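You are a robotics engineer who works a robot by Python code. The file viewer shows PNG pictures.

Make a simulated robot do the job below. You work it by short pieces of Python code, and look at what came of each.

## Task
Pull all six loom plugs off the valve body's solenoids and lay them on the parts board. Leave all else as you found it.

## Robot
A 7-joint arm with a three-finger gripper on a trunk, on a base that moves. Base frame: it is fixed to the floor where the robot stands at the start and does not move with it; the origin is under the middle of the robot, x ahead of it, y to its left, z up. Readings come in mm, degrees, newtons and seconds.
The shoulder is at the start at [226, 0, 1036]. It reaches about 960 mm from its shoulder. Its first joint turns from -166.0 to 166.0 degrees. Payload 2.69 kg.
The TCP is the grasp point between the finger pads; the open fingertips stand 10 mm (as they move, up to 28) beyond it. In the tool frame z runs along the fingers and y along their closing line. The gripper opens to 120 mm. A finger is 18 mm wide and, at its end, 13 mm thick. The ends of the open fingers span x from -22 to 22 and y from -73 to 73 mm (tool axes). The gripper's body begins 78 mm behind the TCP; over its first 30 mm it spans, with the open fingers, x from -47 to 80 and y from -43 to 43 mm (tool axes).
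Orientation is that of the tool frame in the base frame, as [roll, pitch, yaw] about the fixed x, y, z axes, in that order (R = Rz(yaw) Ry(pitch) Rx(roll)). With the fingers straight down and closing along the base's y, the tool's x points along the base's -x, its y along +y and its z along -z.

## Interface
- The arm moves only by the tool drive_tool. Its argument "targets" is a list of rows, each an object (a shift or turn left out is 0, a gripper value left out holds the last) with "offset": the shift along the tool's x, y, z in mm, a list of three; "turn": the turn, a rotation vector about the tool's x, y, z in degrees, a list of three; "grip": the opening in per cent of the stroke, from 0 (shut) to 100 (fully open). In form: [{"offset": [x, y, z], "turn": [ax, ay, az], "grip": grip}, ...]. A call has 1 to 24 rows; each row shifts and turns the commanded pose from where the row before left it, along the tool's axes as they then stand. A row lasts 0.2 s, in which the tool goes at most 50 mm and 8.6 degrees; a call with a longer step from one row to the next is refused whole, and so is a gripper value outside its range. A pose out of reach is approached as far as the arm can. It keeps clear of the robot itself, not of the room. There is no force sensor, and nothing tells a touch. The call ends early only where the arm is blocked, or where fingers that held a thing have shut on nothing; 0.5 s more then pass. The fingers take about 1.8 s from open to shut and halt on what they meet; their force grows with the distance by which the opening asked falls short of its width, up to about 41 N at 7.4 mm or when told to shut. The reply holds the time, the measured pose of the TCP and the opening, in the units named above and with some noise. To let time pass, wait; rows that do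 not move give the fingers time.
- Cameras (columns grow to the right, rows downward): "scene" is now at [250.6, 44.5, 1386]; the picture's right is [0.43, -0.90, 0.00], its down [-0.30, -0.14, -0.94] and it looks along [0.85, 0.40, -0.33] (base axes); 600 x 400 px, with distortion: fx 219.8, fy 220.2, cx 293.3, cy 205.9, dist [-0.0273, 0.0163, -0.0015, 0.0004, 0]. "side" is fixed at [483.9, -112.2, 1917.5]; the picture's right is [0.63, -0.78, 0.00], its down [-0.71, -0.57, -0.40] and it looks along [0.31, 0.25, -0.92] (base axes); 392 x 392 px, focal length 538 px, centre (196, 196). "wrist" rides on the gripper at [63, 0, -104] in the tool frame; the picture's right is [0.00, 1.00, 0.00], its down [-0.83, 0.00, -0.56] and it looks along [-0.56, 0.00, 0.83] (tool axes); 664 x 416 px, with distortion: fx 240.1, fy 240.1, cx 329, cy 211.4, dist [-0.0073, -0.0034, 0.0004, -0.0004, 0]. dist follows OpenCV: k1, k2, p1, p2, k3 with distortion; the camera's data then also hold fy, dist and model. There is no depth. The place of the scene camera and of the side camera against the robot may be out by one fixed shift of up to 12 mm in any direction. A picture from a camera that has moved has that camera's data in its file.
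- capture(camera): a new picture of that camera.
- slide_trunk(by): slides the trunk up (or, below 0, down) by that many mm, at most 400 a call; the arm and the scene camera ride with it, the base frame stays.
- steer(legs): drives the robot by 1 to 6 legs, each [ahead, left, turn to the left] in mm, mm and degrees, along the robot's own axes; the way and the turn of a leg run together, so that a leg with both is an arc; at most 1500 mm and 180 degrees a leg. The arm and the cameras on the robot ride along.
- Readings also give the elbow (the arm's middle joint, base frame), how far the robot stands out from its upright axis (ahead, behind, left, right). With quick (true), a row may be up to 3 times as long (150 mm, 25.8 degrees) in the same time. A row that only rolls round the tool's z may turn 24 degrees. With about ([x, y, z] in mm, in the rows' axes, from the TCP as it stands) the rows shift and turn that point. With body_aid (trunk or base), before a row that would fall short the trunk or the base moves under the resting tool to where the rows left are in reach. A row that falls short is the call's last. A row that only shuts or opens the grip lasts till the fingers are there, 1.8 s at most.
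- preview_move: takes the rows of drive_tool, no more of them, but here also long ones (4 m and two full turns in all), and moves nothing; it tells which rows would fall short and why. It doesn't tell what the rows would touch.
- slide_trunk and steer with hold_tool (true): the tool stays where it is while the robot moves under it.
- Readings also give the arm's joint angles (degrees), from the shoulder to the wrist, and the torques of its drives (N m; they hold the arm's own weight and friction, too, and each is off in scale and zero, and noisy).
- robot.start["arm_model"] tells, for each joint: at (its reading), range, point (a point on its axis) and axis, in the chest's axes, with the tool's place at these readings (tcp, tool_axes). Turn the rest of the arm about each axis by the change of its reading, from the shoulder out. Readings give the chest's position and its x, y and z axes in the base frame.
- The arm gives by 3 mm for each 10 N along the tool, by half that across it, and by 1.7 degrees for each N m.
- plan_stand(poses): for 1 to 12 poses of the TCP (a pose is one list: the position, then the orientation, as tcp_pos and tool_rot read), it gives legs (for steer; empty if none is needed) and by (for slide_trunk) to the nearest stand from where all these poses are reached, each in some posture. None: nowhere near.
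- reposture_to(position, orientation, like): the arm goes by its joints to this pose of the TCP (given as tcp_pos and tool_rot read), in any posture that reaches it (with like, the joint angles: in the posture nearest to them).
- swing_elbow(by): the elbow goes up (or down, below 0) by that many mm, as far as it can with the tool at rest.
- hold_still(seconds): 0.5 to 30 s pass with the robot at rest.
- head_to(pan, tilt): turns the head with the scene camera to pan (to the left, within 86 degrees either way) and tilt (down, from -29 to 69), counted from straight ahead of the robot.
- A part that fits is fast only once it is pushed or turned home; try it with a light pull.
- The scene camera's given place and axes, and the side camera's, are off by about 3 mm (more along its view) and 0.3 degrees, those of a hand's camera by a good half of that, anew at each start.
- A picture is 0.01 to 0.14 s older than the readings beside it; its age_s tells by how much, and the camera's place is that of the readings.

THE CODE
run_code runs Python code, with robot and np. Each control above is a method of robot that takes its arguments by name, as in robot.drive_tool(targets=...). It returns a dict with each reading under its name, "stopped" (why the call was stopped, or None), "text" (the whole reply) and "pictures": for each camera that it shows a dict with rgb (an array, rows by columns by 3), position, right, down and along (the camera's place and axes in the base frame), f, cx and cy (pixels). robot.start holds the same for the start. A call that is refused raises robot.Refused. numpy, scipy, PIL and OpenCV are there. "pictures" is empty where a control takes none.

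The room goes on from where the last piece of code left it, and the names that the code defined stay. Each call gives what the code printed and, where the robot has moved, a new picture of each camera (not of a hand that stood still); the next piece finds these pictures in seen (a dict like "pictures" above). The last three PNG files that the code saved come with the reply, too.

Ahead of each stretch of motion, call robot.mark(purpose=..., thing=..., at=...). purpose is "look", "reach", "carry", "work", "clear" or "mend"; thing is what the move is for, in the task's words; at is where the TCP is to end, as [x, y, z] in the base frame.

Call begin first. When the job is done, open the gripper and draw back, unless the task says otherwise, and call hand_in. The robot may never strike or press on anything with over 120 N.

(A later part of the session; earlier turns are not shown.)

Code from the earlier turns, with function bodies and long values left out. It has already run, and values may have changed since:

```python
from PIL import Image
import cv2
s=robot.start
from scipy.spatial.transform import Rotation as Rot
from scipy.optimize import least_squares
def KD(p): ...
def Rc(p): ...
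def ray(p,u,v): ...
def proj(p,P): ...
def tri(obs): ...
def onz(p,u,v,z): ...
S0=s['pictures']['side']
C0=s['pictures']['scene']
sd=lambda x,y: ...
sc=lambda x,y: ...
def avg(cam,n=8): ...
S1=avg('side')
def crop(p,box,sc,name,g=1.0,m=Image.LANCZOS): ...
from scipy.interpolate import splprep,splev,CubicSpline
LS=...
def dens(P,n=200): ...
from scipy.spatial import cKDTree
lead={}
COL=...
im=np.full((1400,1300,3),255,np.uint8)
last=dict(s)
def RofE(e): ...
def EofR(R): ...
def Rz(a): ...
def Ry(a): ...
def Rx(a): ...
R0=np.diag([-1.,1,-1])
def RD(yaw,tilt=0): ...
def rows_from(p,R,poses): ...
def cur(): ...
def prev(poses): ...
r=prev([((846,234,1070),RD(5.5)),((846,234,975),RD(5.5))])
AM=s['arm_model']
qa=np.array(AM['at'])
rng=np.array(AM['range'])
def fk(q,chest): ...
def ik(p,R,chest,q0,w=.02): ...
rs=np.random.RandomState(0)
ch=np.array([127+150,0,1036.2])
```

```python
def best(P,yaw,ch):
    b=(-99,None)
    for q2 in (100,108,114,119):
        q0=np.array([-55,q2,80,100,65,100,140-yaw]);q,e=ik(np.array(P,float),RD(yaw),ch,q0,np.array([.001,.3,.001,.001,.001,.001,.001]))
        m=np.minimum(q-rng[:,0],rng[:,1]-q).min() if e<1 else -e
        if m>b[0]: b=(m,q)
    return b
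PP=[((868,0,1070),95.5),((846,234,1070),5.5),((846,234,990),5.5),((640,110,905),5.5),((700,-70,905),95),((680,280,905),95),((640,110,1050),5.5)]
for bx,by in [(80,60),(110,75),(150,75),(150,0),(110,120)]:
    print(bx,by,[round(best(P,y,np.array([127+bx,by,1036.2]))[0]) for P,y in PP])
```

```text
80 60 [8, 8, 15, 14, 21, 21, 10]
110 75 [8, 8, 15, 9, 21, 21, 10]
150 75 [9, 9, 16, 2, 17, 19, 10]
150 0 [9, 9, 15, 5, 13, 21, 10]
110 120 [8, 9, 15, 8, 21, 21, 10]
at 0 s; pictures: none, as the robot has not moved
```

```python
from scipy.spatial.transform import Slerp
from scipy.interpolate import PchipInterpolator
def show(r):
    print({k:r.get(k) for k in('stopped','time','tcp_pos','tool_rot','grip_width','joint angles','joint torques','elbow')})
def path(way,start=None,step=42,astep=8,g=None,g0=None,smooth=True):
    p,R=start or cur()
    P=np.array([p]+[w[0] for w in way],float);Rs=Rot.from_matrix([R]+[w[1] for w in way])
    d=np.maximum(np.linalg.norm(np.diff(P,axis=0),axis=1)/step,np.degrees((Rs[:-1].inv()*Rs[1:]).magnitude())/astep)+1e-6
    t=np.r_[0,np.cumsum(d)];f=PchipInterpolator(t,P);sl=Slerp(t,Rs)
    n=max(1,int(np.ceil(t[-1])))
    while True:
        w=np.ones(n)
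        if smooth and n>=4: w[0]=w[-1]=.5
        u=np.minimum(np.r_[0,np.cumsum(w)]/w.sum()*t[-1],t[-1]);X=f(u);Q=sl(u)
        if np.linalg.norm(np.diff(X,axis=0),axis=1).max()<=min(49,step*1.15) and np.degrees((Q[:-1].inv()*Q[1:]).magnitude()).max()<=8.5: break
        n+=1
    G=[None]*n if g is None else ([g]*n if g0 is None else np.linspace(g0,g,n+1)[1:])
    return [(X[i+1],Q[i+1].as_matrix(),G[i]) for i in range(n)]
cmd=None
def drive(poses,start=None,check=True):
    global last,cmd
    rows=rows_from(*(start or cur()),poses)
    if check:
        t=robot.preview_move(targets=rows[:24])['text']
        if 'every row' not in t: print('NOT MOVED',t);raise RuntimeError(t)
    for i in range(0,len(rows),24):
        r=robot.drive_tool(targets=rows[i:i+24]);last=r
        if r['stopped']: break
    cmd=(poses[-1][0],poses[-1][1]);show(r);return r
robot.mark(purpose='reach',thing='yellow loom plug',at=[868,1,990])
r=robot.steer(legs=[[110,75,0]]);last=r;print(r['text'])
r=drive(path([((805,-60,1062),RD(60))],g=55,g0=100))
W1=avg('wrist',6)
crop(W1,(200,130,520,340),4.5,'a.png',.8)
```

```text
time: 1.6
tcp_pos: [503.4, -321.8, 1068.6]
tool_rot: [180.0, -0.1, 180.0]
grip_width: 120.0
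joint angles: [14.2, 104.7, 60.5, 102.1, 67.6, 114.3, 55.0]
joint torques: [1.32, 16.67, -10.24, -4.63, 0.18, 0.21, 0.11]
elbow: [661.1, -39.4, 1145.5]
trunk travel left (down, up): [-613.0, 0.0]
robot x, y, heading: [106.4, 73.4, 0.1]
stands out: [621.0, 306.0, 306.0, 478.0]
chest position: [236.8, 75.0, 1035.5]
chest axes: [[1.0, 0.0, -0.0003], [0.0, 1.0, -0.0001], [0.0003, 0.0001, 1.0]]
head pan, tilt: [25.2, 19.3]
{'stopped': None, 'time': 4.6, 'tcp_pos': [804.9, -60.5, 1062.5], 'tool_rot': [-179.8, -0.2, -119.9], 'grip_width': 65.8, 'joint angles': [-33.2, 109.0, 68.5, 91.5, 69.3, 109.4, 54.3], 'joint torques': [1.61, 17.75, -10.69, -4.67, 0.15, 0.17, 0.06], 'elbow': [635.2, 232.6, 1164.6]}
at 5 s; pictures: scene, wrist, side, a.png
```

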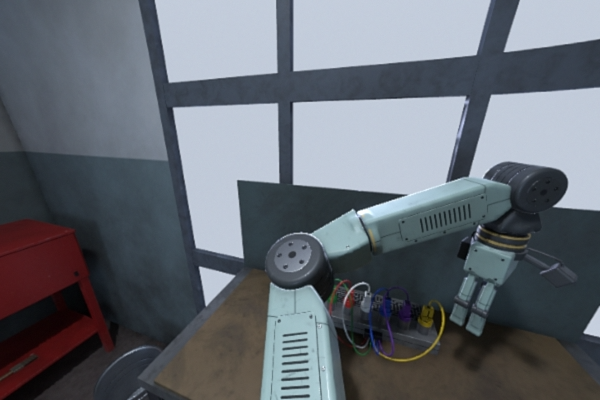

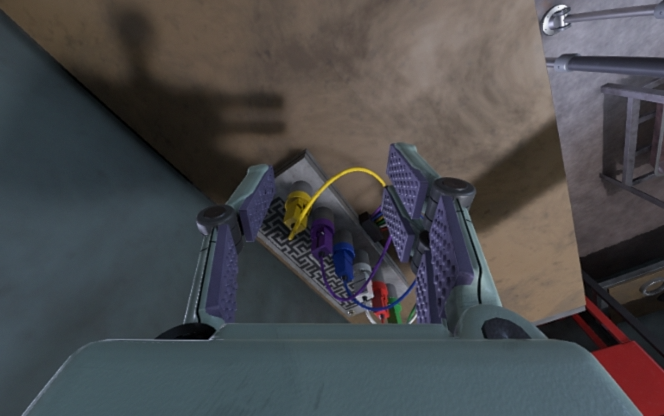

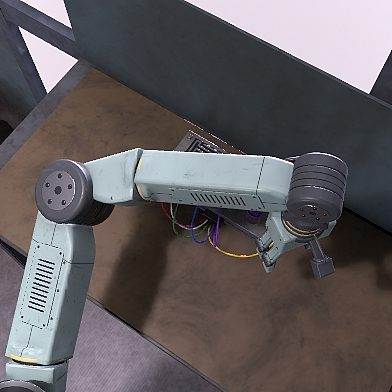

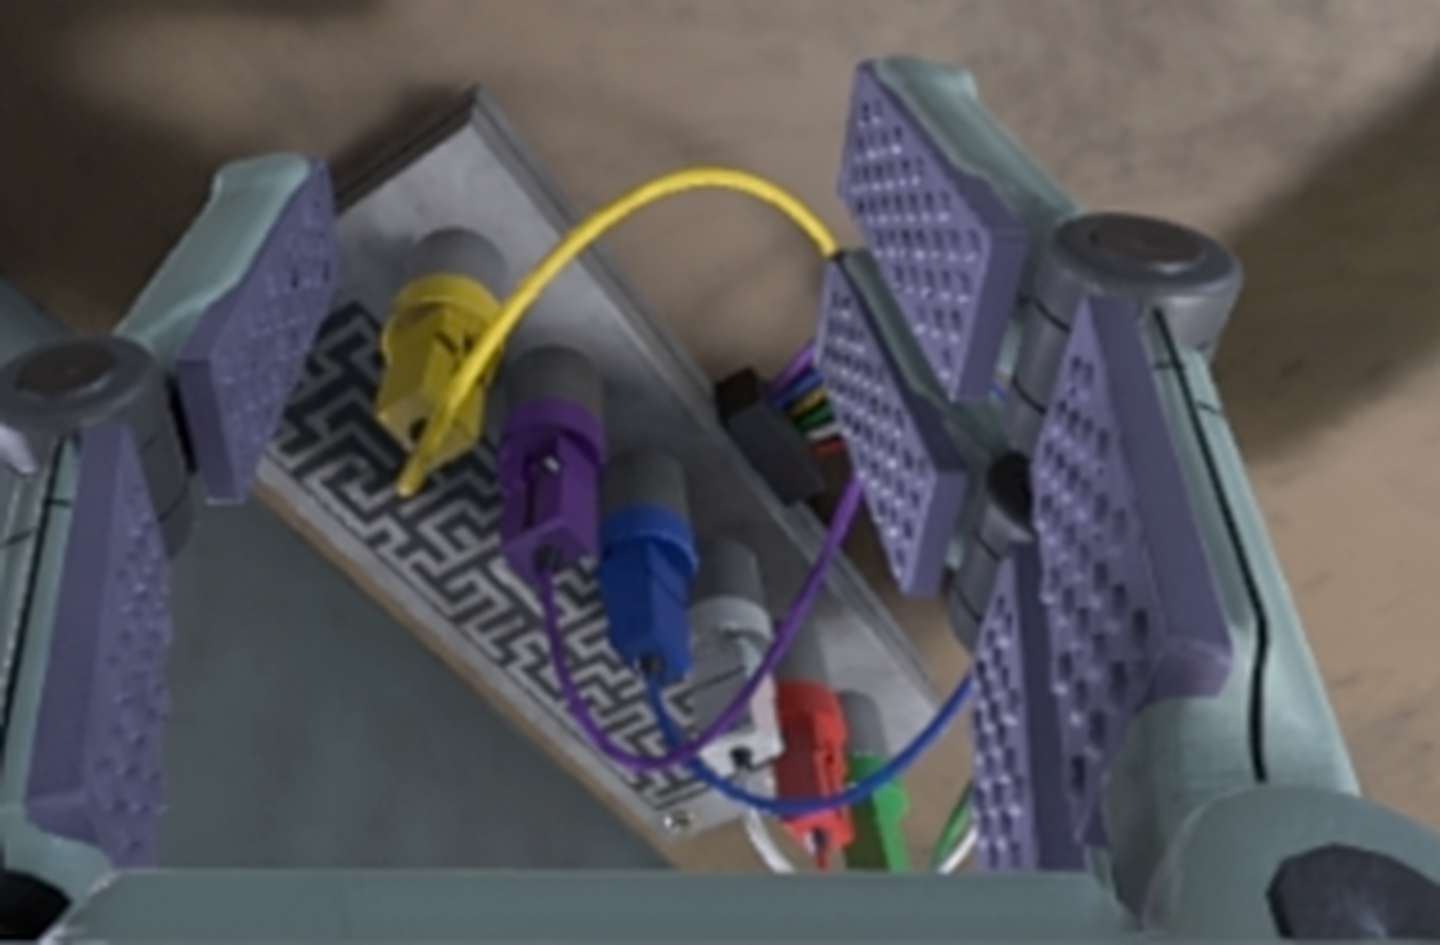

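```python
W1=avg('wrist',16);C2=avg('scene',12)
crop(W1,(275,175,365,290),12,'a.png',.6)
crop(W1,(330,240,410,330),13,'b.png',.7)
crop(C2,(335,275,455,365),11,'c.png',.6)
w=lambda x,y:(W1,200+x/4.5-.5,130+y/4.5-.5)
sa=lambda x,y:(S1,160+x/16-.5,140+y/16-.5)
sb=lambda x,y:(S1,220+x/16-.5,175+y/16-.5)
for n,a,b in [('y',(420,430),sb(937,655)),('p',(547,558),sb(592,452)),('b',(650,662),sb(258,258)),('w',(741,757),sa(886,615)),('r',(817,836),sa(555,425))]:
    print(n,*tri([w(*a),b]),onz(*w(*a),988))
print(*tri([w(474,112),sd(833,838)]),onz(*w(474,112),914))
```

```text
y [881.3   2.2 960.9] [[2.8, -1.2], [1.3, -1.1]] [870.2 -13.2 988. ]
p [875.   49.8 964.1] [[2.0, -1.1], [0.9, -1.0]] [865.6  30.9 988. ]
b [870.   96.6 964.6] [[1.7, -1.1], [0.8, -1.0]] [861.3  73.  988. ]
w [865.4 144.5 966. ] [[1.4, -0.9], [0.7, -0.9]] [857.4 117.2 988. ]
r [861.  192.8 965.3] [[1.5, -1.1], [0.8, -1.0]] [853.6 159.6 988. ]
[862.8 -27.6 847.4] [[-0.2, 0.3], [-0.1, 0.2]] [843.8 -45.7 914. ]
at 5 s; pictures: a.png, b.png, c.png
```

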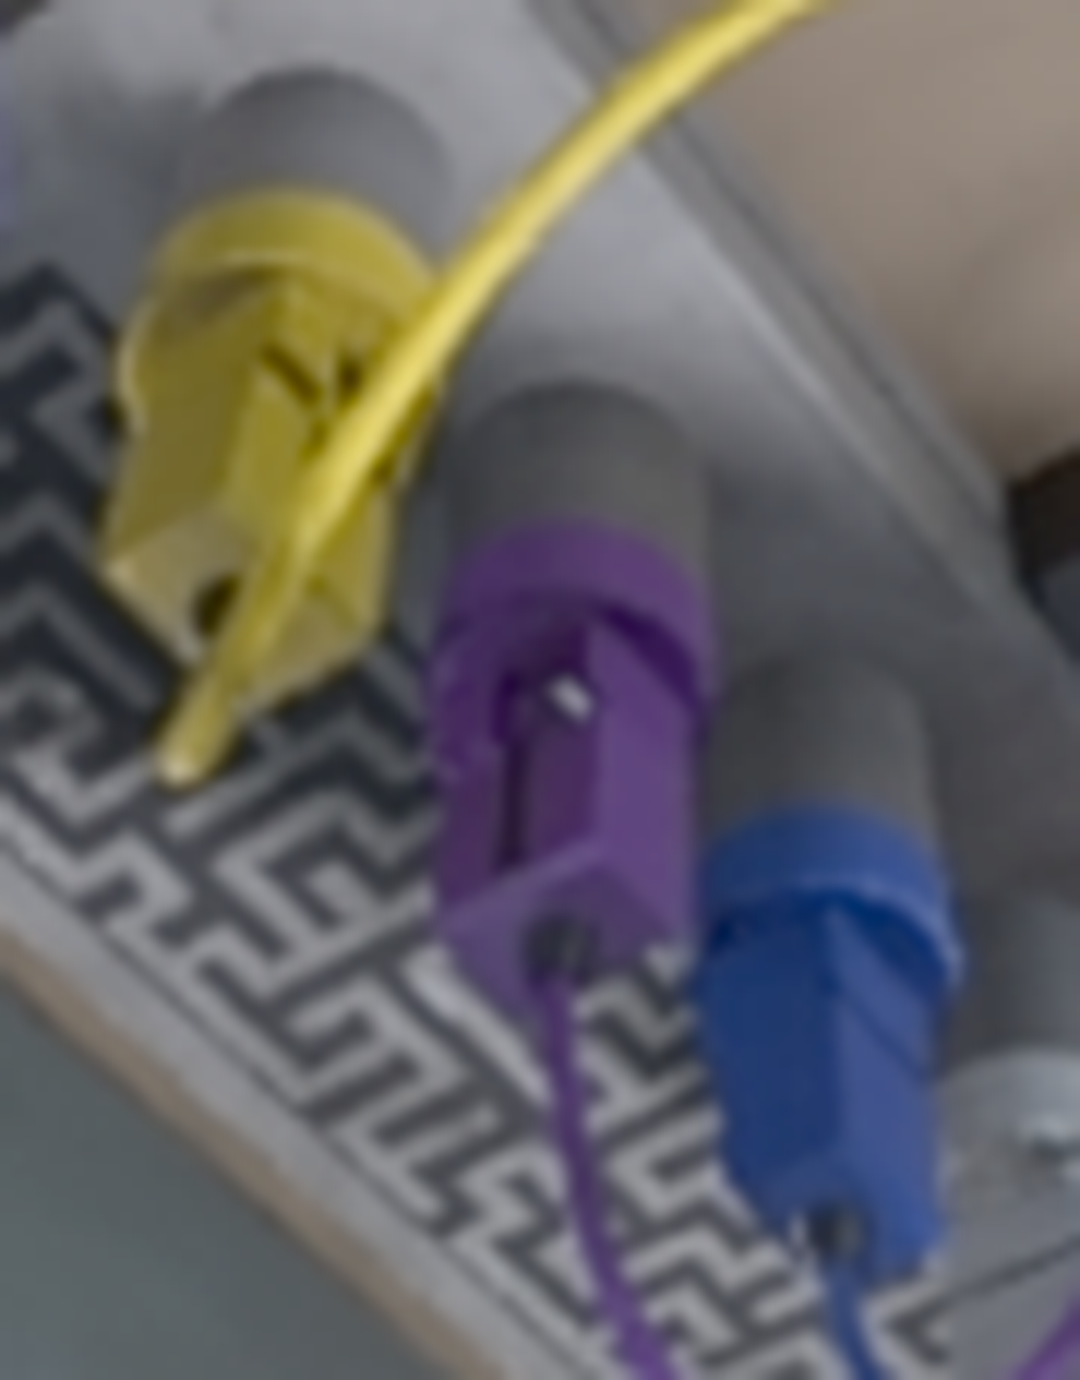

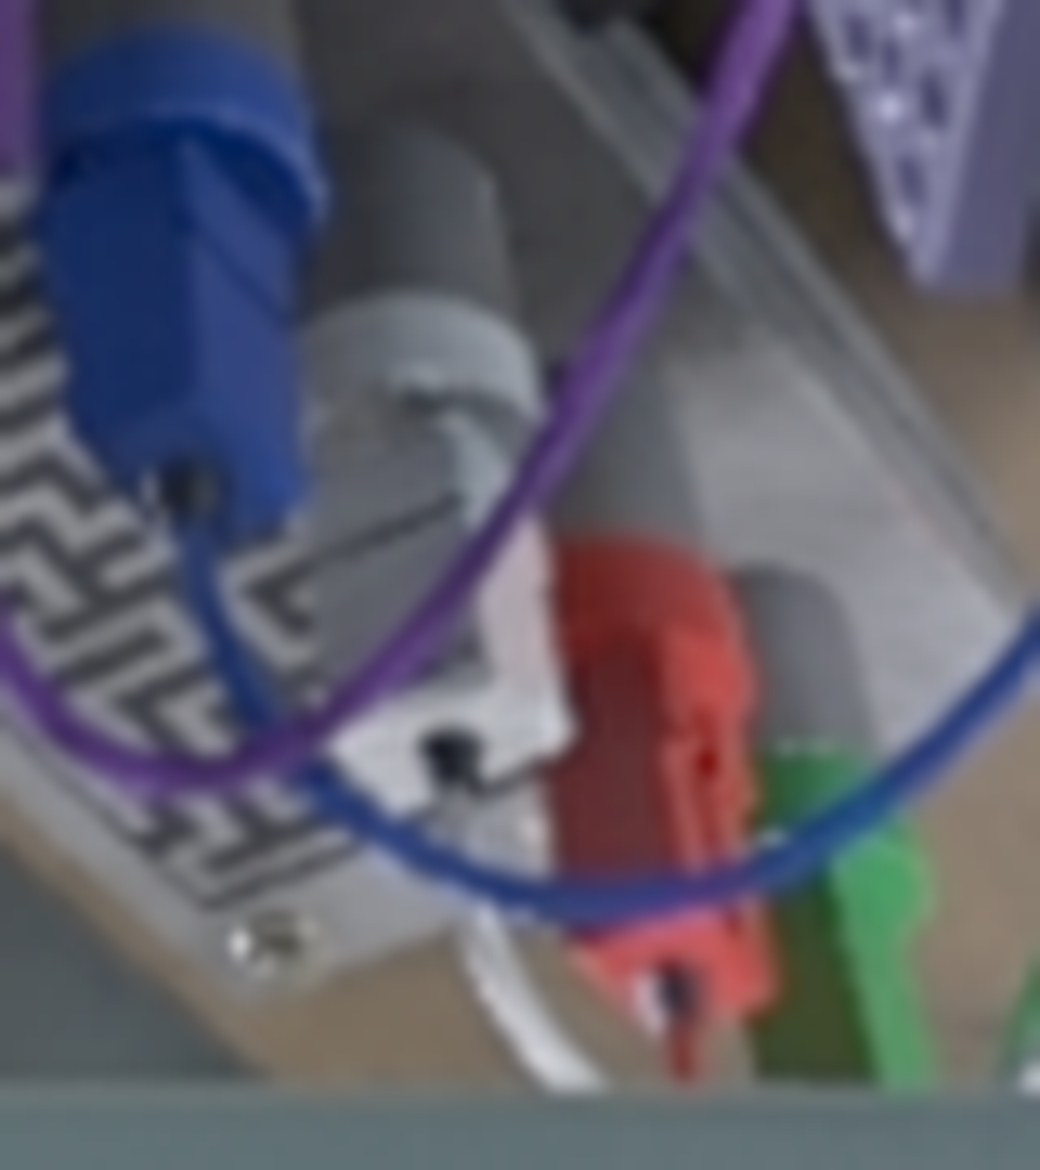

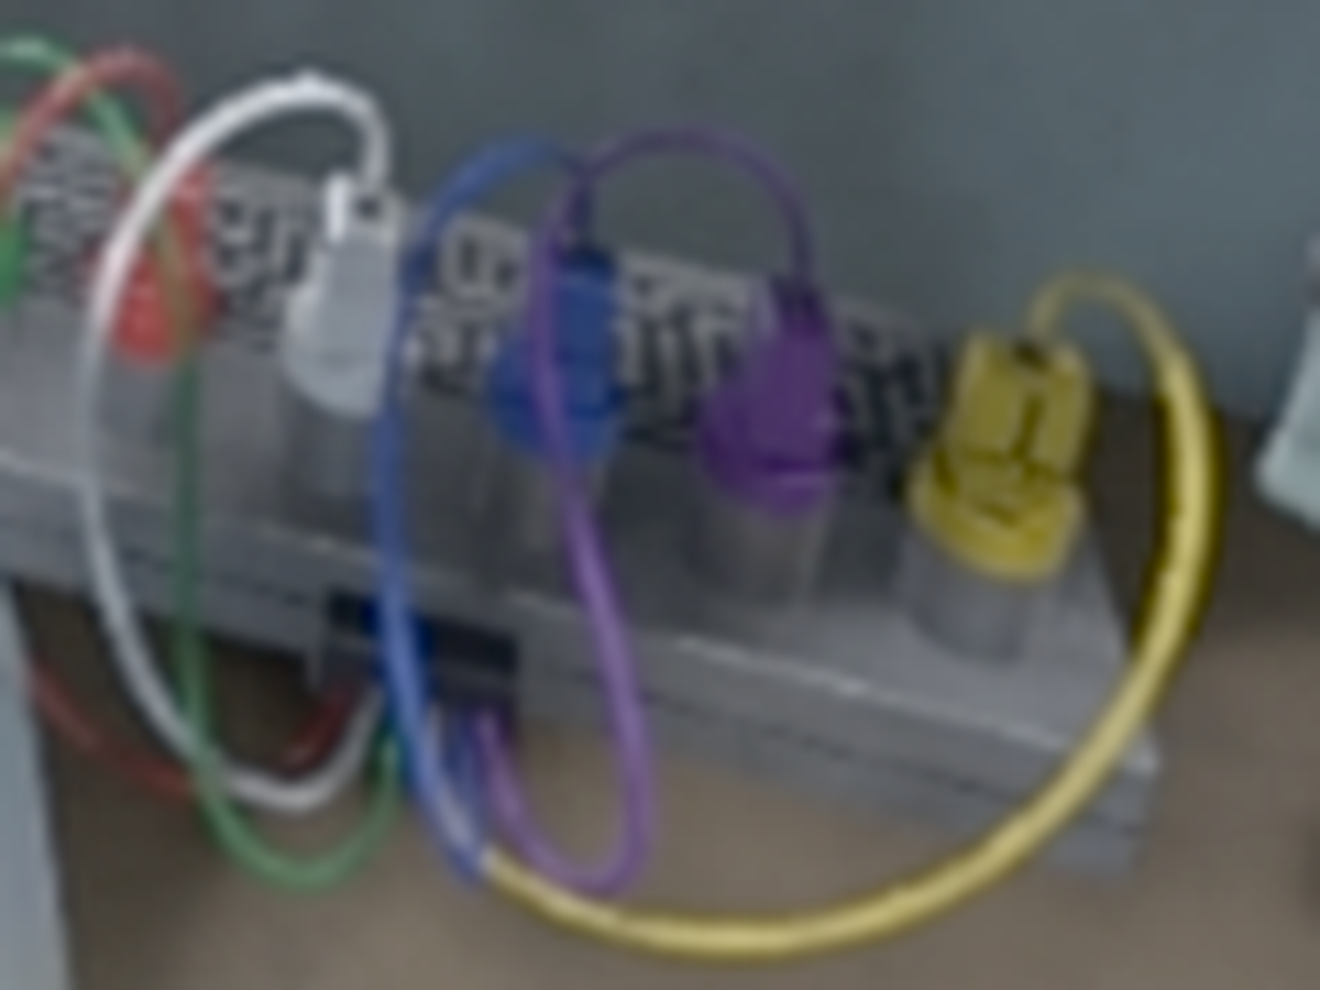

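```python
robot.mark(purpose='reach',thing='yellow loom plug',at=[876,-6,985])
r=drive(path([((876,-6,1044),RD(95.5))],g=33,g0=50,step=25,astep=7))
W2=avg('wrist',16)
crop(W2,(260,130,400,330),7,'a.png',.7)
print(W2['position'],W1['position'])
```

```text
{'stopped': None, 'time': 6.3, 'tcp_pos': [875.0, -5.5, 1047.0], 'tool_rot': [-179.9, 0.2, -84.6], 'grip_width': 40.0, 'joint angles': [-34.3, 109.8, 75.7, 79.7, 72.5, 107.0, 34.1], 'joint torques': [1.95, 19.17, -11.0, -4.54, 0.12, 0.19, 0.04], 'elbow': [631.0, 237.8, 1166.2]}
[ 881.3  -68.5 1149.2] [ 773.2 -113.6 1167.8]
at 6 s; pictures: scene, wrist, side, a.png
```

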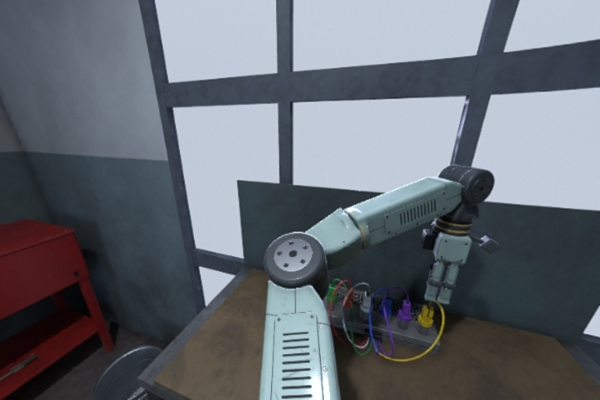

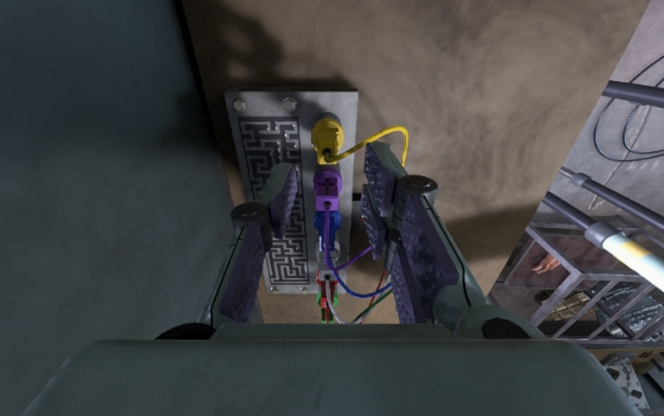

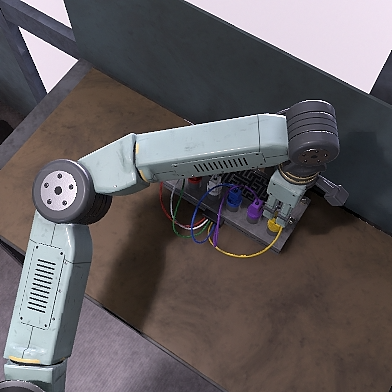

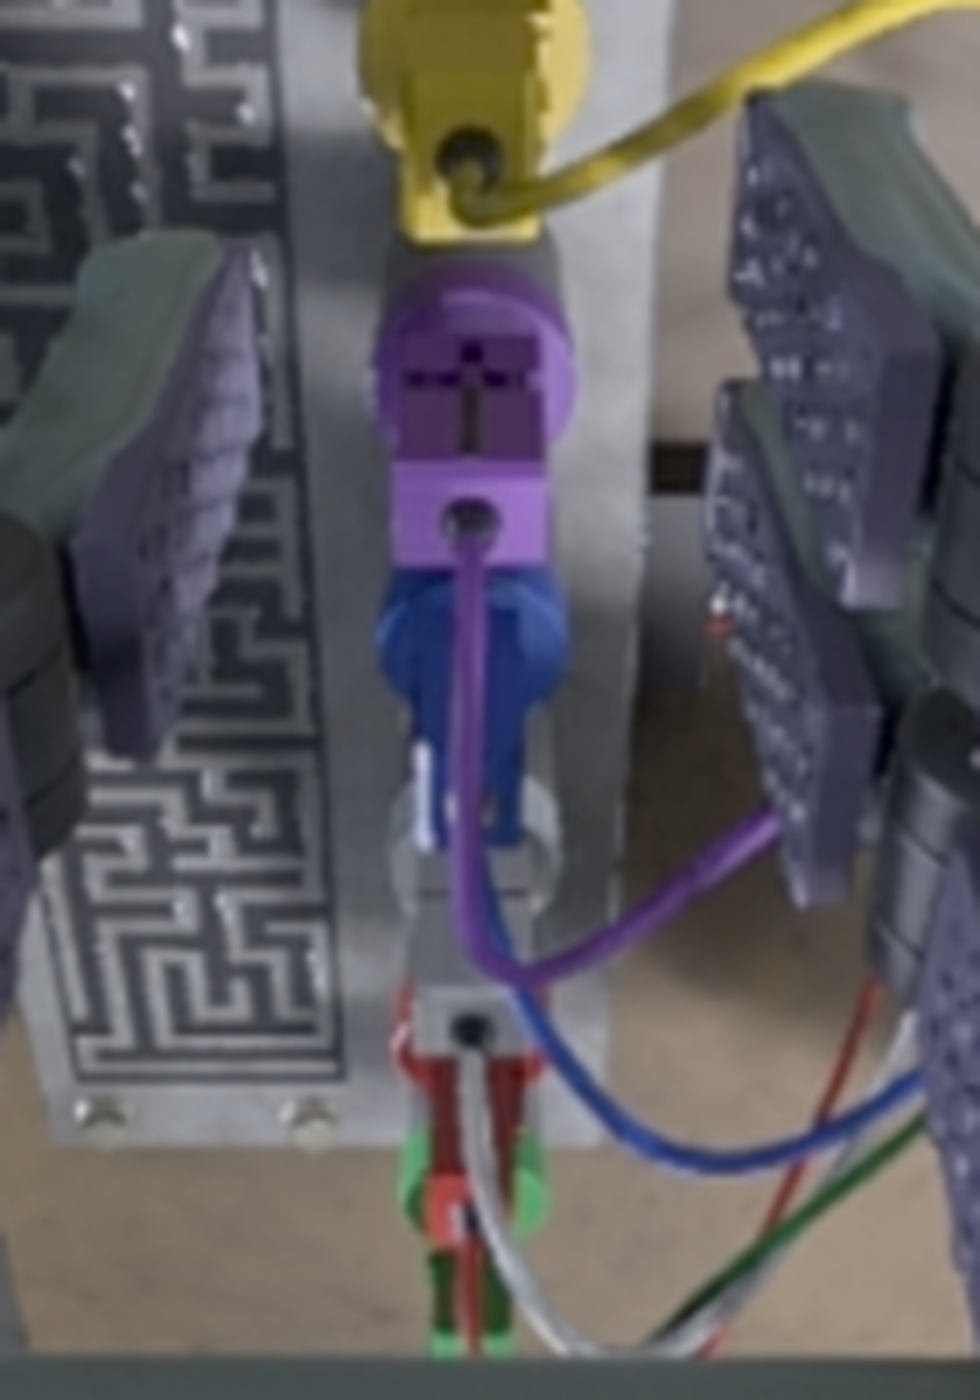

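```python
crop(W2,(298,105,358,220),12,'a.png',.6)
w2=lambda x,y:(W2,260+x/7-.5,130+y/7-.5)
w1=lambda x,y:(W1,275+x/12-.5,175+y/12-.5)
w1b=lambda x,y:(W1,330+x/13-.5,240+y/13-.5)
for n,a,b in [('y',w1(222,610),w2(470,160)),('p',w1(560,948),w2(471,522)),('w',w1b(450,760),w2(471,1028)),('r',w1b(672,992),w2(470,1215)),
  ('p top FR',w1(603,845),w2(549,461)),('p top BR',w1(440,925),w2(392,461)),('p top FL',w1(695,955),w2(549,566)),
  ('y top BR',w1(105,570),w2(405,72)),('y top FL',w1(372,640),w2(540,240)),('p base FR',w1(588,615),w2(540,335)),('p line',w1(590,668),w2(543,379)),('w line F',w1b(462,497),w2(528,893)),('w top FR',w1b(490,685),w2(532,985)),
  ('vb FR',w(474,112),(W2,358.5,92.5)),('screw',w(678,822),w2(103,1115))]:
    print(n,*tri([a,b]))
```

```text
y [877.2  -5.3 975. ] [[0.2, 0.2], [-0.1, -0.4]]
p [872.6  41.6 974.2] [[-0.2, -0.3], [0.1, 0.4]]
w [864.  133.8 974.2] [[-0.4, -0.8], [0.1, 0.9]]
r [859.9 180.  974.3] [[-0.3, -0.7], [0.0, 0.8]]
p top FR [863.8  33.5 972.4] [[-0.5, -0.6], [0.2, 1.0]]
p top BR [882.8  36.4 970.3] [[-0.4, -0.5], [0.2, 0.7]]
p top FL [862.2  47.5 974.4] [[-0.5, -0.7], [0.2, 1.0]]
y top BR [884.7 -12.8 972.7] [[-0.2, -0.2], [0.1, 0.3]]
y top FL [868.5   3.8 974. ] [[-0.0, -0.1], [0.0, 0.1]]
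p base FR [864.5  31.2 941.2] [[-0.2, -0.2], [0.1, 0.3]]
p line [864.3  32.8 949.1] [[0.3, 0.4], [-0.1, -0.7]]
w line F [855.7 125.6 951.7] [[-0.2, -0.3], [0.0, 0.3]]
w top FR [855.6 123.8 974.6] [[-0.7, -1.2], [0.2, 1.5]]
vb FR [850.1 -38.4 890.2] [[0.6, 0.5], [-0.2, -1.1]]
screw [937.  250.6 903.7] [[-0.1, -0.2], [0.0, 0.1]]
at 6 s; pictures: a.png
```

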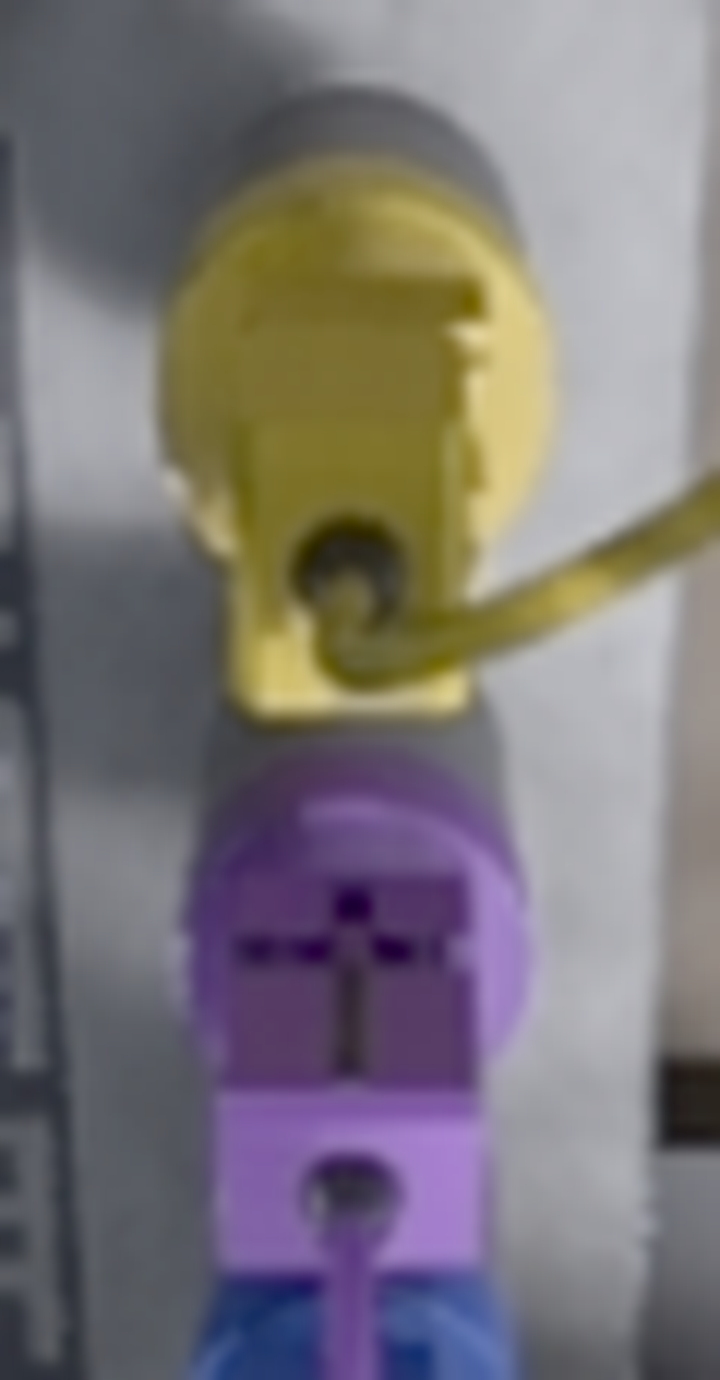

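```python
def meas(n=10):
    L=[robot.capture(camera='wrist') for i in range(n)]
    if 'tcp_pos' not in L[0]: print(L[0].keys());return None
    return np.mean([l['tcp_pos'] for l in L],0),Rot.from_matrix([RofE(l['tool_rot']) for l in L]).mean().as_matrix(),np.std([l['tcp_pos'] for l in L],0)
m=meas();print(m)
p,R=(m[0],m[1]) if m else cmd
print(EofR(R),R.T@(W2['position']-p),np.round(R.T@W2['along'],3).tolist())
def intool(W,u,v,y,p,R):
    o,d=ray(W,u,v);o=R.T@(o-p);d=R.T@d;return o+d*(y-o[1])/d[1]
for uv,y in [((750,97),20),((730,295),20),((725,385),20),((705,540),20),((880,345),20),((845,600),20),((835,705),20),((800,903),20),((252,245),-20),((263,400),-20),((120,540),-20),((155,755),-20)]:
    print(uv,intool(*w2(*uv),y,p,R))
for uv in [(238,425),(455,425),(232,715),(468,715),(350,575),(215,1090),(478,1090),(215,1270),(482,1270)]:
    print(uv,onz(W2,298+uv[0]/12-.5,105+uv[1]/12-.5,973.5))
```

```text
dict_keys(['stopped', 'text', 'taken', 'pictures'])
None
[180.    0.  -84.5] [  62.7    0.7 -105.2] [-0.558, -0.0, 0.83]
(750, 97) [22.9 20.  17.2]
(730, 295) [ 6.6 20.  18.3]
(725, 385) [-0.6 20.  16.7]
(705, 540) [-17.7  20.   20. ]
(880, 345) [ 26.1  20.  -30.3]
(845, 600) [ 11.1  20.  -30.8]
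(835, 705) [  4.9  20.  -32. ]
(800, 903) [-11.6  20.  -30.8]
(252, 245) [  4.4 -20.   33.2]
(263, 400) [-10.5 -20.   32.3]
(120, 540) [ 11.4 -20.  -25.5]
(155, 755) [ -5.3 -20.  -24.4]
(238, 425) [884.8 -13.2 973.5]
(455, 425) [871.6 -14.5 973.5]
(232, 715) [883.9   5.7 973.5]
(468, 715) [868.6   4.2 973.5]
(350, 575) [877.1  -4.4 973.5]
(215, 1090) [883.1  33.8 973.5]
(478, 1090) [864.7  32.  973.5]
(215, 1270) [882.1  49.  973.5]
(482, 1270) [862.6  47.1 973.5]
at 6 s; pictures: none, as the robot has not moved
```

```python
robot.mark(purpose='reach',thing='yellow loom plug',at=[877.6,-4.7,982])
Rg=RD(95.5)
r=drive(path([((876.6,4,1026),Rg),((876.6,4,1008),Rg),((877.6,-4.7,982),Rg)],start=cmd,step=16,g=27,g0=33),start=cmd)
W3=avg('wrist',10);C3=avg('scene',8);S3=avg('side',4)
def triple(W,C,S,P,wb=(260,110,400,260)):
    crop(W,wb,7,'a.png',.7)
    u,v=proj(C,P)[0].astype(int);a=crop(C,(u-40,v-40,u+40,v+40),9,'b.png',.7)
    u,v=proj(S,P)[0].astype(int);b=crop(S,(u-45,v-45,u+45,v+45),8,'b.png',.7)
    Image.fromarray(np.hstack([np.array(a),np.array(b)])).save('b.png')
triple(W3,C3,S3,(868,0,980));print(W3['position'],cmd[1].T@(W3['position']-cmd[0]))
```

```text
{'stopped': None, 'time': 7.7, 'tcp_pos': [878.0, -4.6, 983.2], 'tool_rot': [180.0, 0.2, -84.6], 'grip_width': 33.8, 'joint angles': [-36.1, 105.0, 79.1, 85.3, 75.7, 101.9, 32.4], 'joint torques': [2.07, 18.94, -11.54, -3.58, 0.23, 0.12, 0.08], 'elbow': [636.5, 250.2, 1137.1]}
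[ 884.7  -67.  1086. ] [  62.7   -1.1 -104. ]
at 8 s; pictures: scene, wrist, side, a.png, b.png
```

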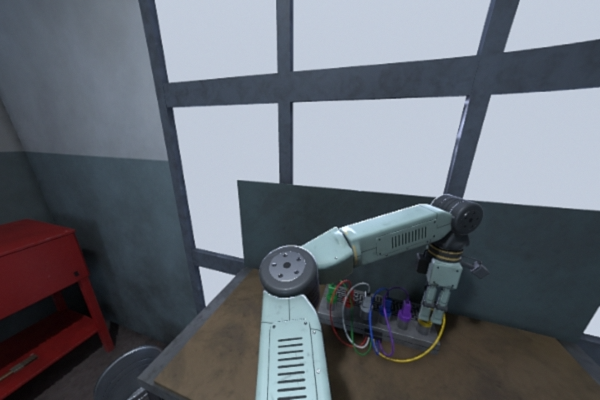

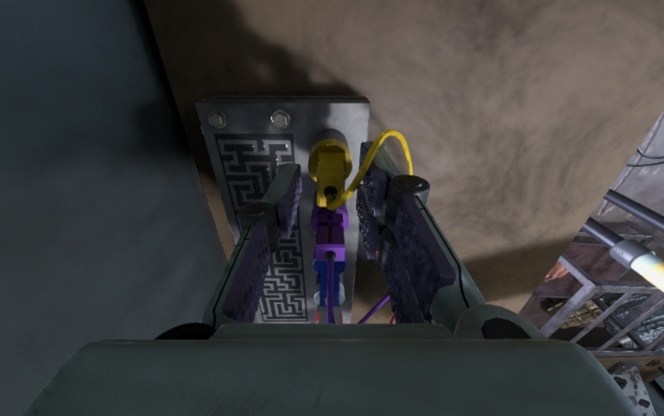

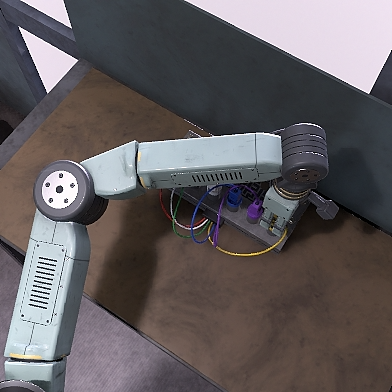

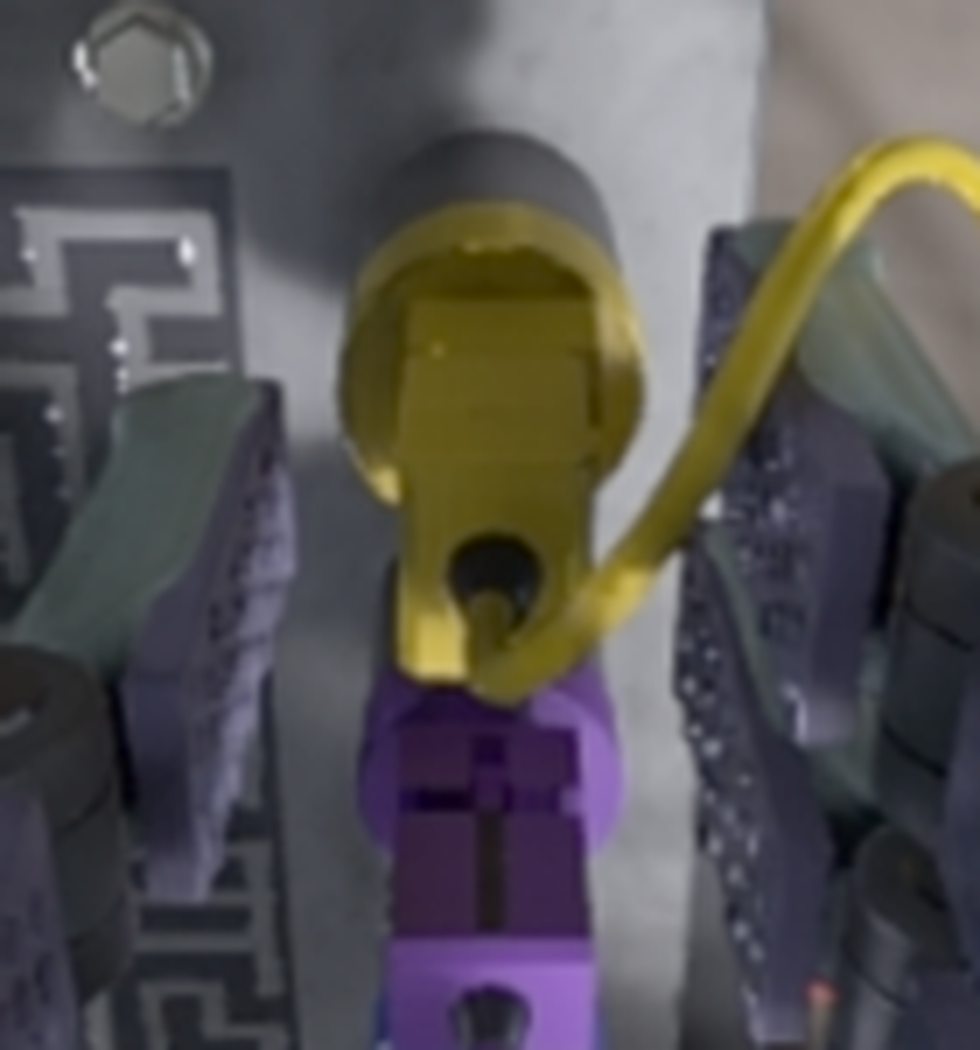

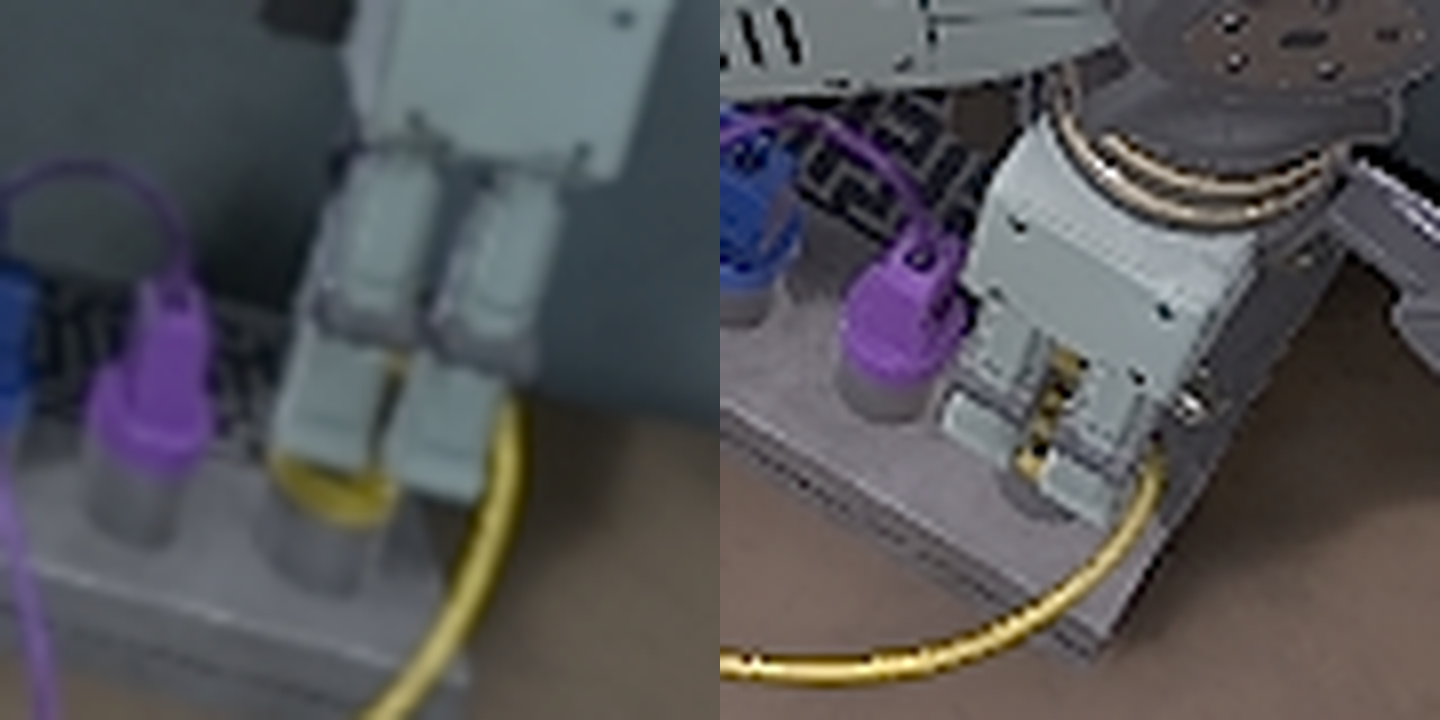

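```python
r=drive([(cmd[0],cmd[1],0)],start=cmd)
W4=avg('wrist',6);crop(W4,(260,110,400,260),6,'c.png',.7)
if 9<r['grip_width']<17:
    robot.mark(purpose='work',thing='yellow loom plug',at=[877.6,-4.7,1012])
    r=drive(path([((877.6,-4.7,1012),Rg)],start=cmd,step=8),start=cmd)
triple(avg('wrist',6),avg('scene',6),avg('side',3),(868,0,980))
```

```text
{'stopped': None, 'time': 9.4, 'tcp_pos': [877.7, -4.8, 983.2], 'tool_rot': [179.8, 0.2, -84.5], 'grip_width': 15.2, 'joint angles': [-36.0, 105.0, 79.1, 85.3, 75.6, 101.9, 32.4], 'joint torques': [1.14, 19.26, -11.05, -4.89, 0.88, -0.03, 0.17], 'elbow': [636.5, 250.2, 1137.1]}
{'stopped': None, 'time': 10.8, 'tcp_pos': [879.6, -3.6, 1014.0], 'tool_rot': [179.9, 0.2, -84.5], 'grip_width': 15.2, 'joint angles': [-35.3, 107.5, 77.4, 82.3, 74.0, 104.4, 33.6], 'joint torques': [1.72, 19.72, -11.16, -4.39, 0.12, 0.24, 0.14], 'elbow': [632.9, 244.9, 1152.5]}
at 11 s; pictures: scene, wrist, side, c.png, a.png, b.png
```

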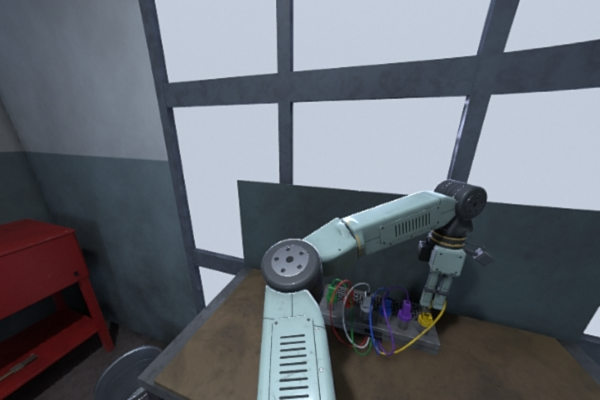

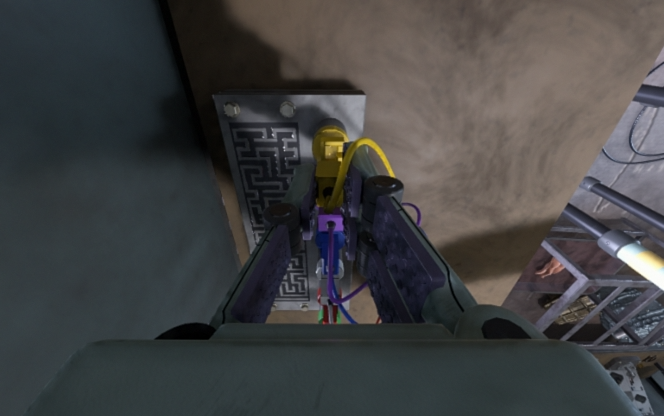

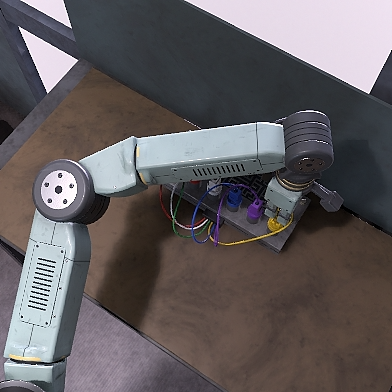

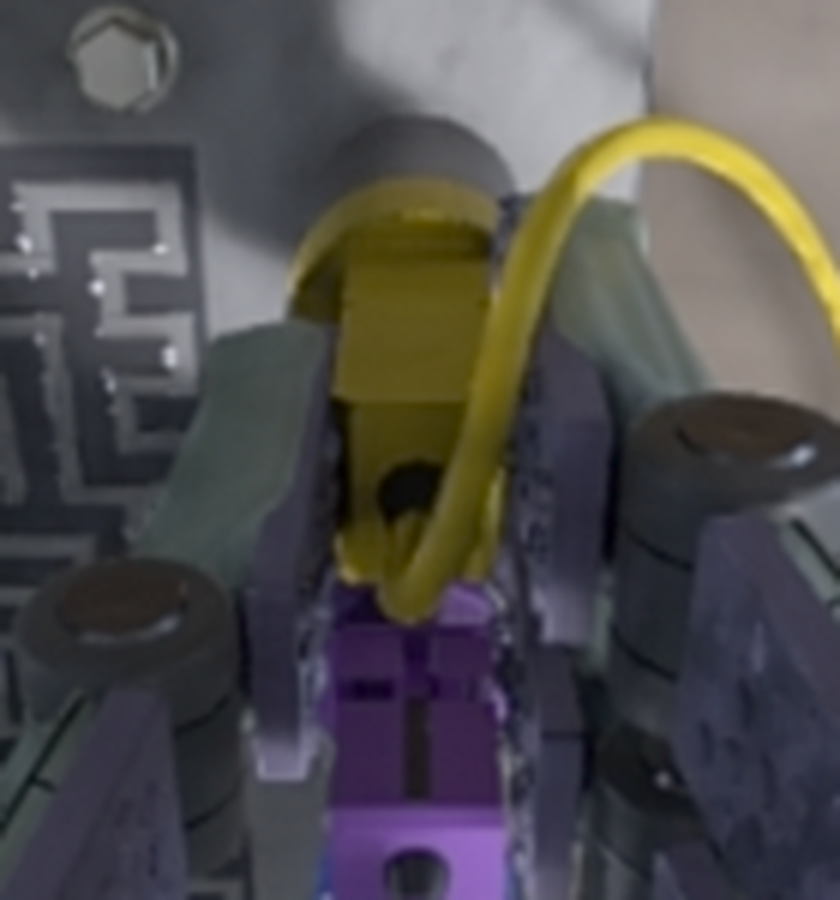

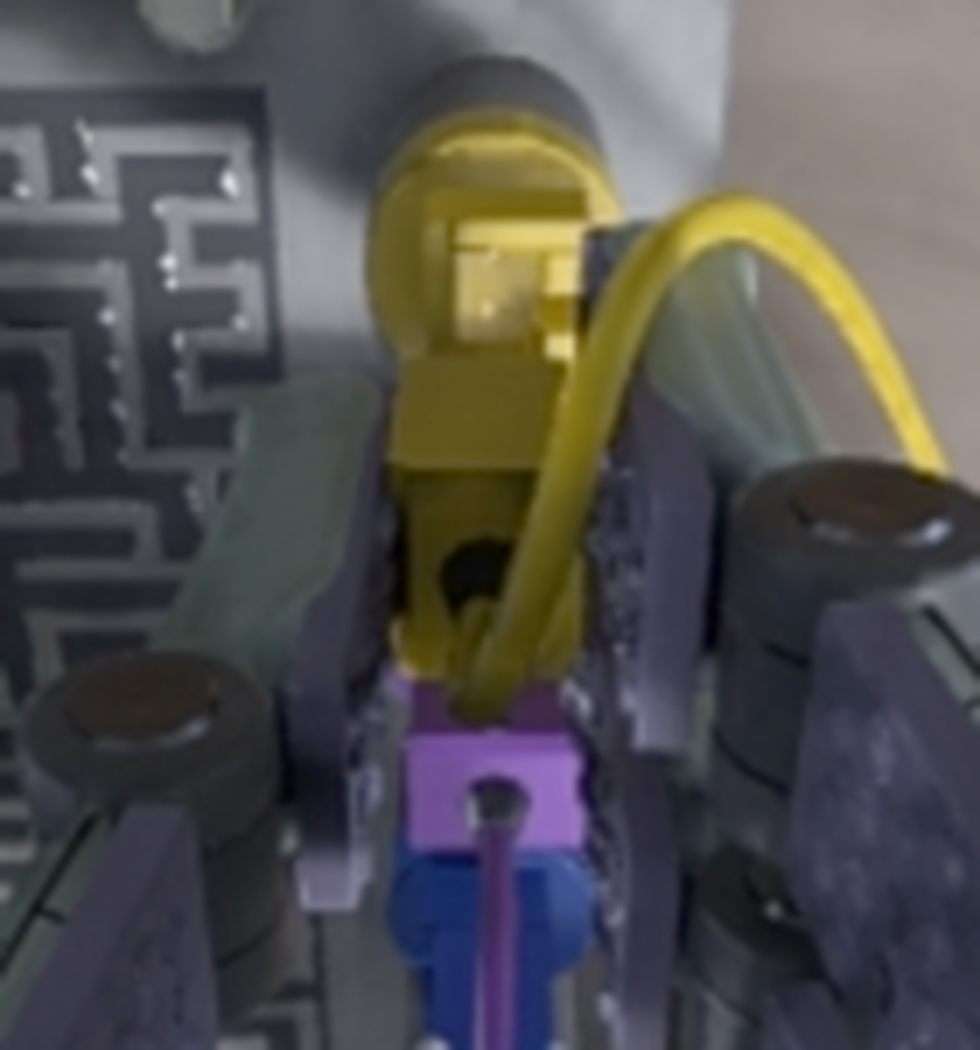

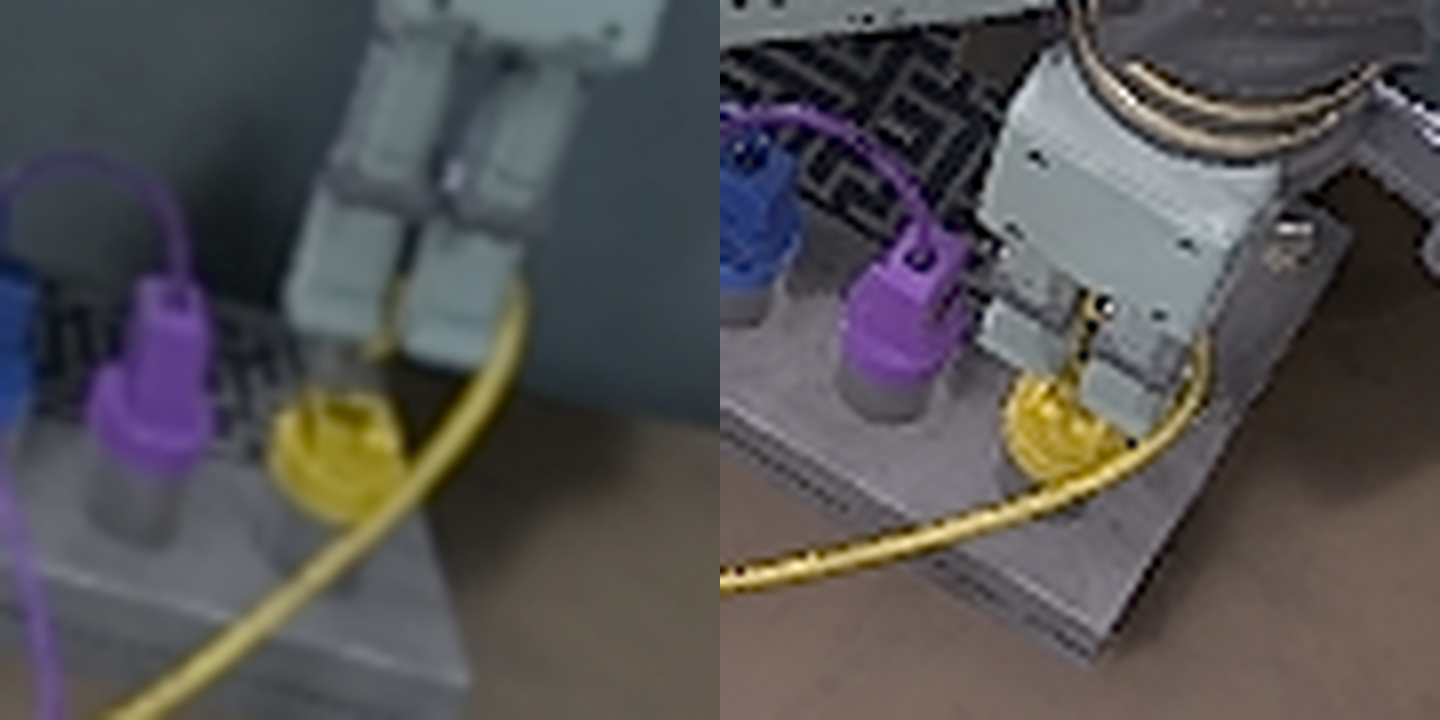

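```python
W5=avg('wrist',6)
def toolray(u,v):
    o,d=ray(W3,u,v);R=RD(95.5);return np.array([62.7,0,-104]),R.T@d
w3=lambda x,y:(260+x/7-.5,110+y/7-.5)
o,d=toolray(*w3(480,468));t=(8.5-o[2])/d[2];e=o+t*d;print('top near edge',e)
o,d=toolray(*w3(480,680));t=(8.5-o[2])/d[2];print('top far edge',o+t*d)
o,d=toolray(*w3(480,355));print('bottom',o+d*(e[0]-o[0])/d[0])
print('top',*tri([(W3,*w3(495,460)),(W2,298+346/12-.5,105+425/12-.5)]),*tri([(W3,*w3(494,575)),w1(222,610)]))
def sweep(A,B,xr,yr,zs):
    X,Y=np.meshgrid(np.arange(*xr,1.5),np.arange(*yr,1.5));out=[]
    for z in zs:
        P=np.c_[X.ravel(),Y.ravel(),np.full(X.size,z)];I=[]
        for p in(A,B):
            uv=proj(p,P).astype(np.float32).reshape(*X.shape,2)
            g=np.log(cv2.remap(p['rgb'].astype(np.float32).mean(2),uv[...,0],uv[...,1],cv2.INTER_LINEAR)+5)
            I.append(np.clip(cv2.GaussianBlur(g,(0,0),1)-cv2.GaussianBlur(g,(0,0),4),-.03,.03).ravel())
        out.append(np.corrcoef(*I)[0,1])
    return zs[int(np.argmax(out))],round(max(out),2)
zs=np.arange(845,880,1.)
for A,B in[(W1,W2),(W1,W3),(W2,W3),(W1,W5)]: print(sweep(A,B,(680,800),(-140,-50),zs))
```

```text
top near edge [ 8.7 -0.5  8.5]
top far edge [-9.9 -0.5  8.5]
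bottom [ 8.7 -0.6 30.3]
top [878.6 -13.3 972. ] [[0.7, -0.1], [-0.5, 0.0]] [878.1  -4.6 973.6] [[0.0, -0.3], [0.1, 0.1]]
(np.float64(863.0), np.float64(0.47))
(np.float64(860.0), np.float64(0.45))
(np.float64(847.0), np.float64(0.41))
(np.float64(863.0), np.float64(0.48))
at 11 s; pictures: none, as the robot has not moved
```

```python
robot.mark(purpose='carry',thing='yellow loom plug',at=[775,-90,901])
r=drive(path([((835,-42,1004),RD(78)),((787,-80,950),RD(57)),((775,-90,915),RD(50)),((775,-90,901),RD(50))],start=cmd,step=24,astep=7),start=cmd)
triple(avg('wrist',6),avg('scene',6),avg('side',3),(768,-84,890),(260,90,400,240))
```

```text
{'stopped': None, 'time': 12.9, 'tcp_pos': [775.2, -90.0, 902.1], 'tool_rot': [-179.9, -0.1, -130.2], 'grip_width': 15.2, 'joint angles': [-34.6, 100.3, 82.2, 108.0, 77.8, 94.2, 55.6], 'joint torques': [1.26, 15.09, -10.45, -3.27, 0.18, -0.03, 0.09], 'elbow': [647.8, 249.5, 1100.2]}
at 13 s; pictures: scene, wrist, side, a.png, b.png
```

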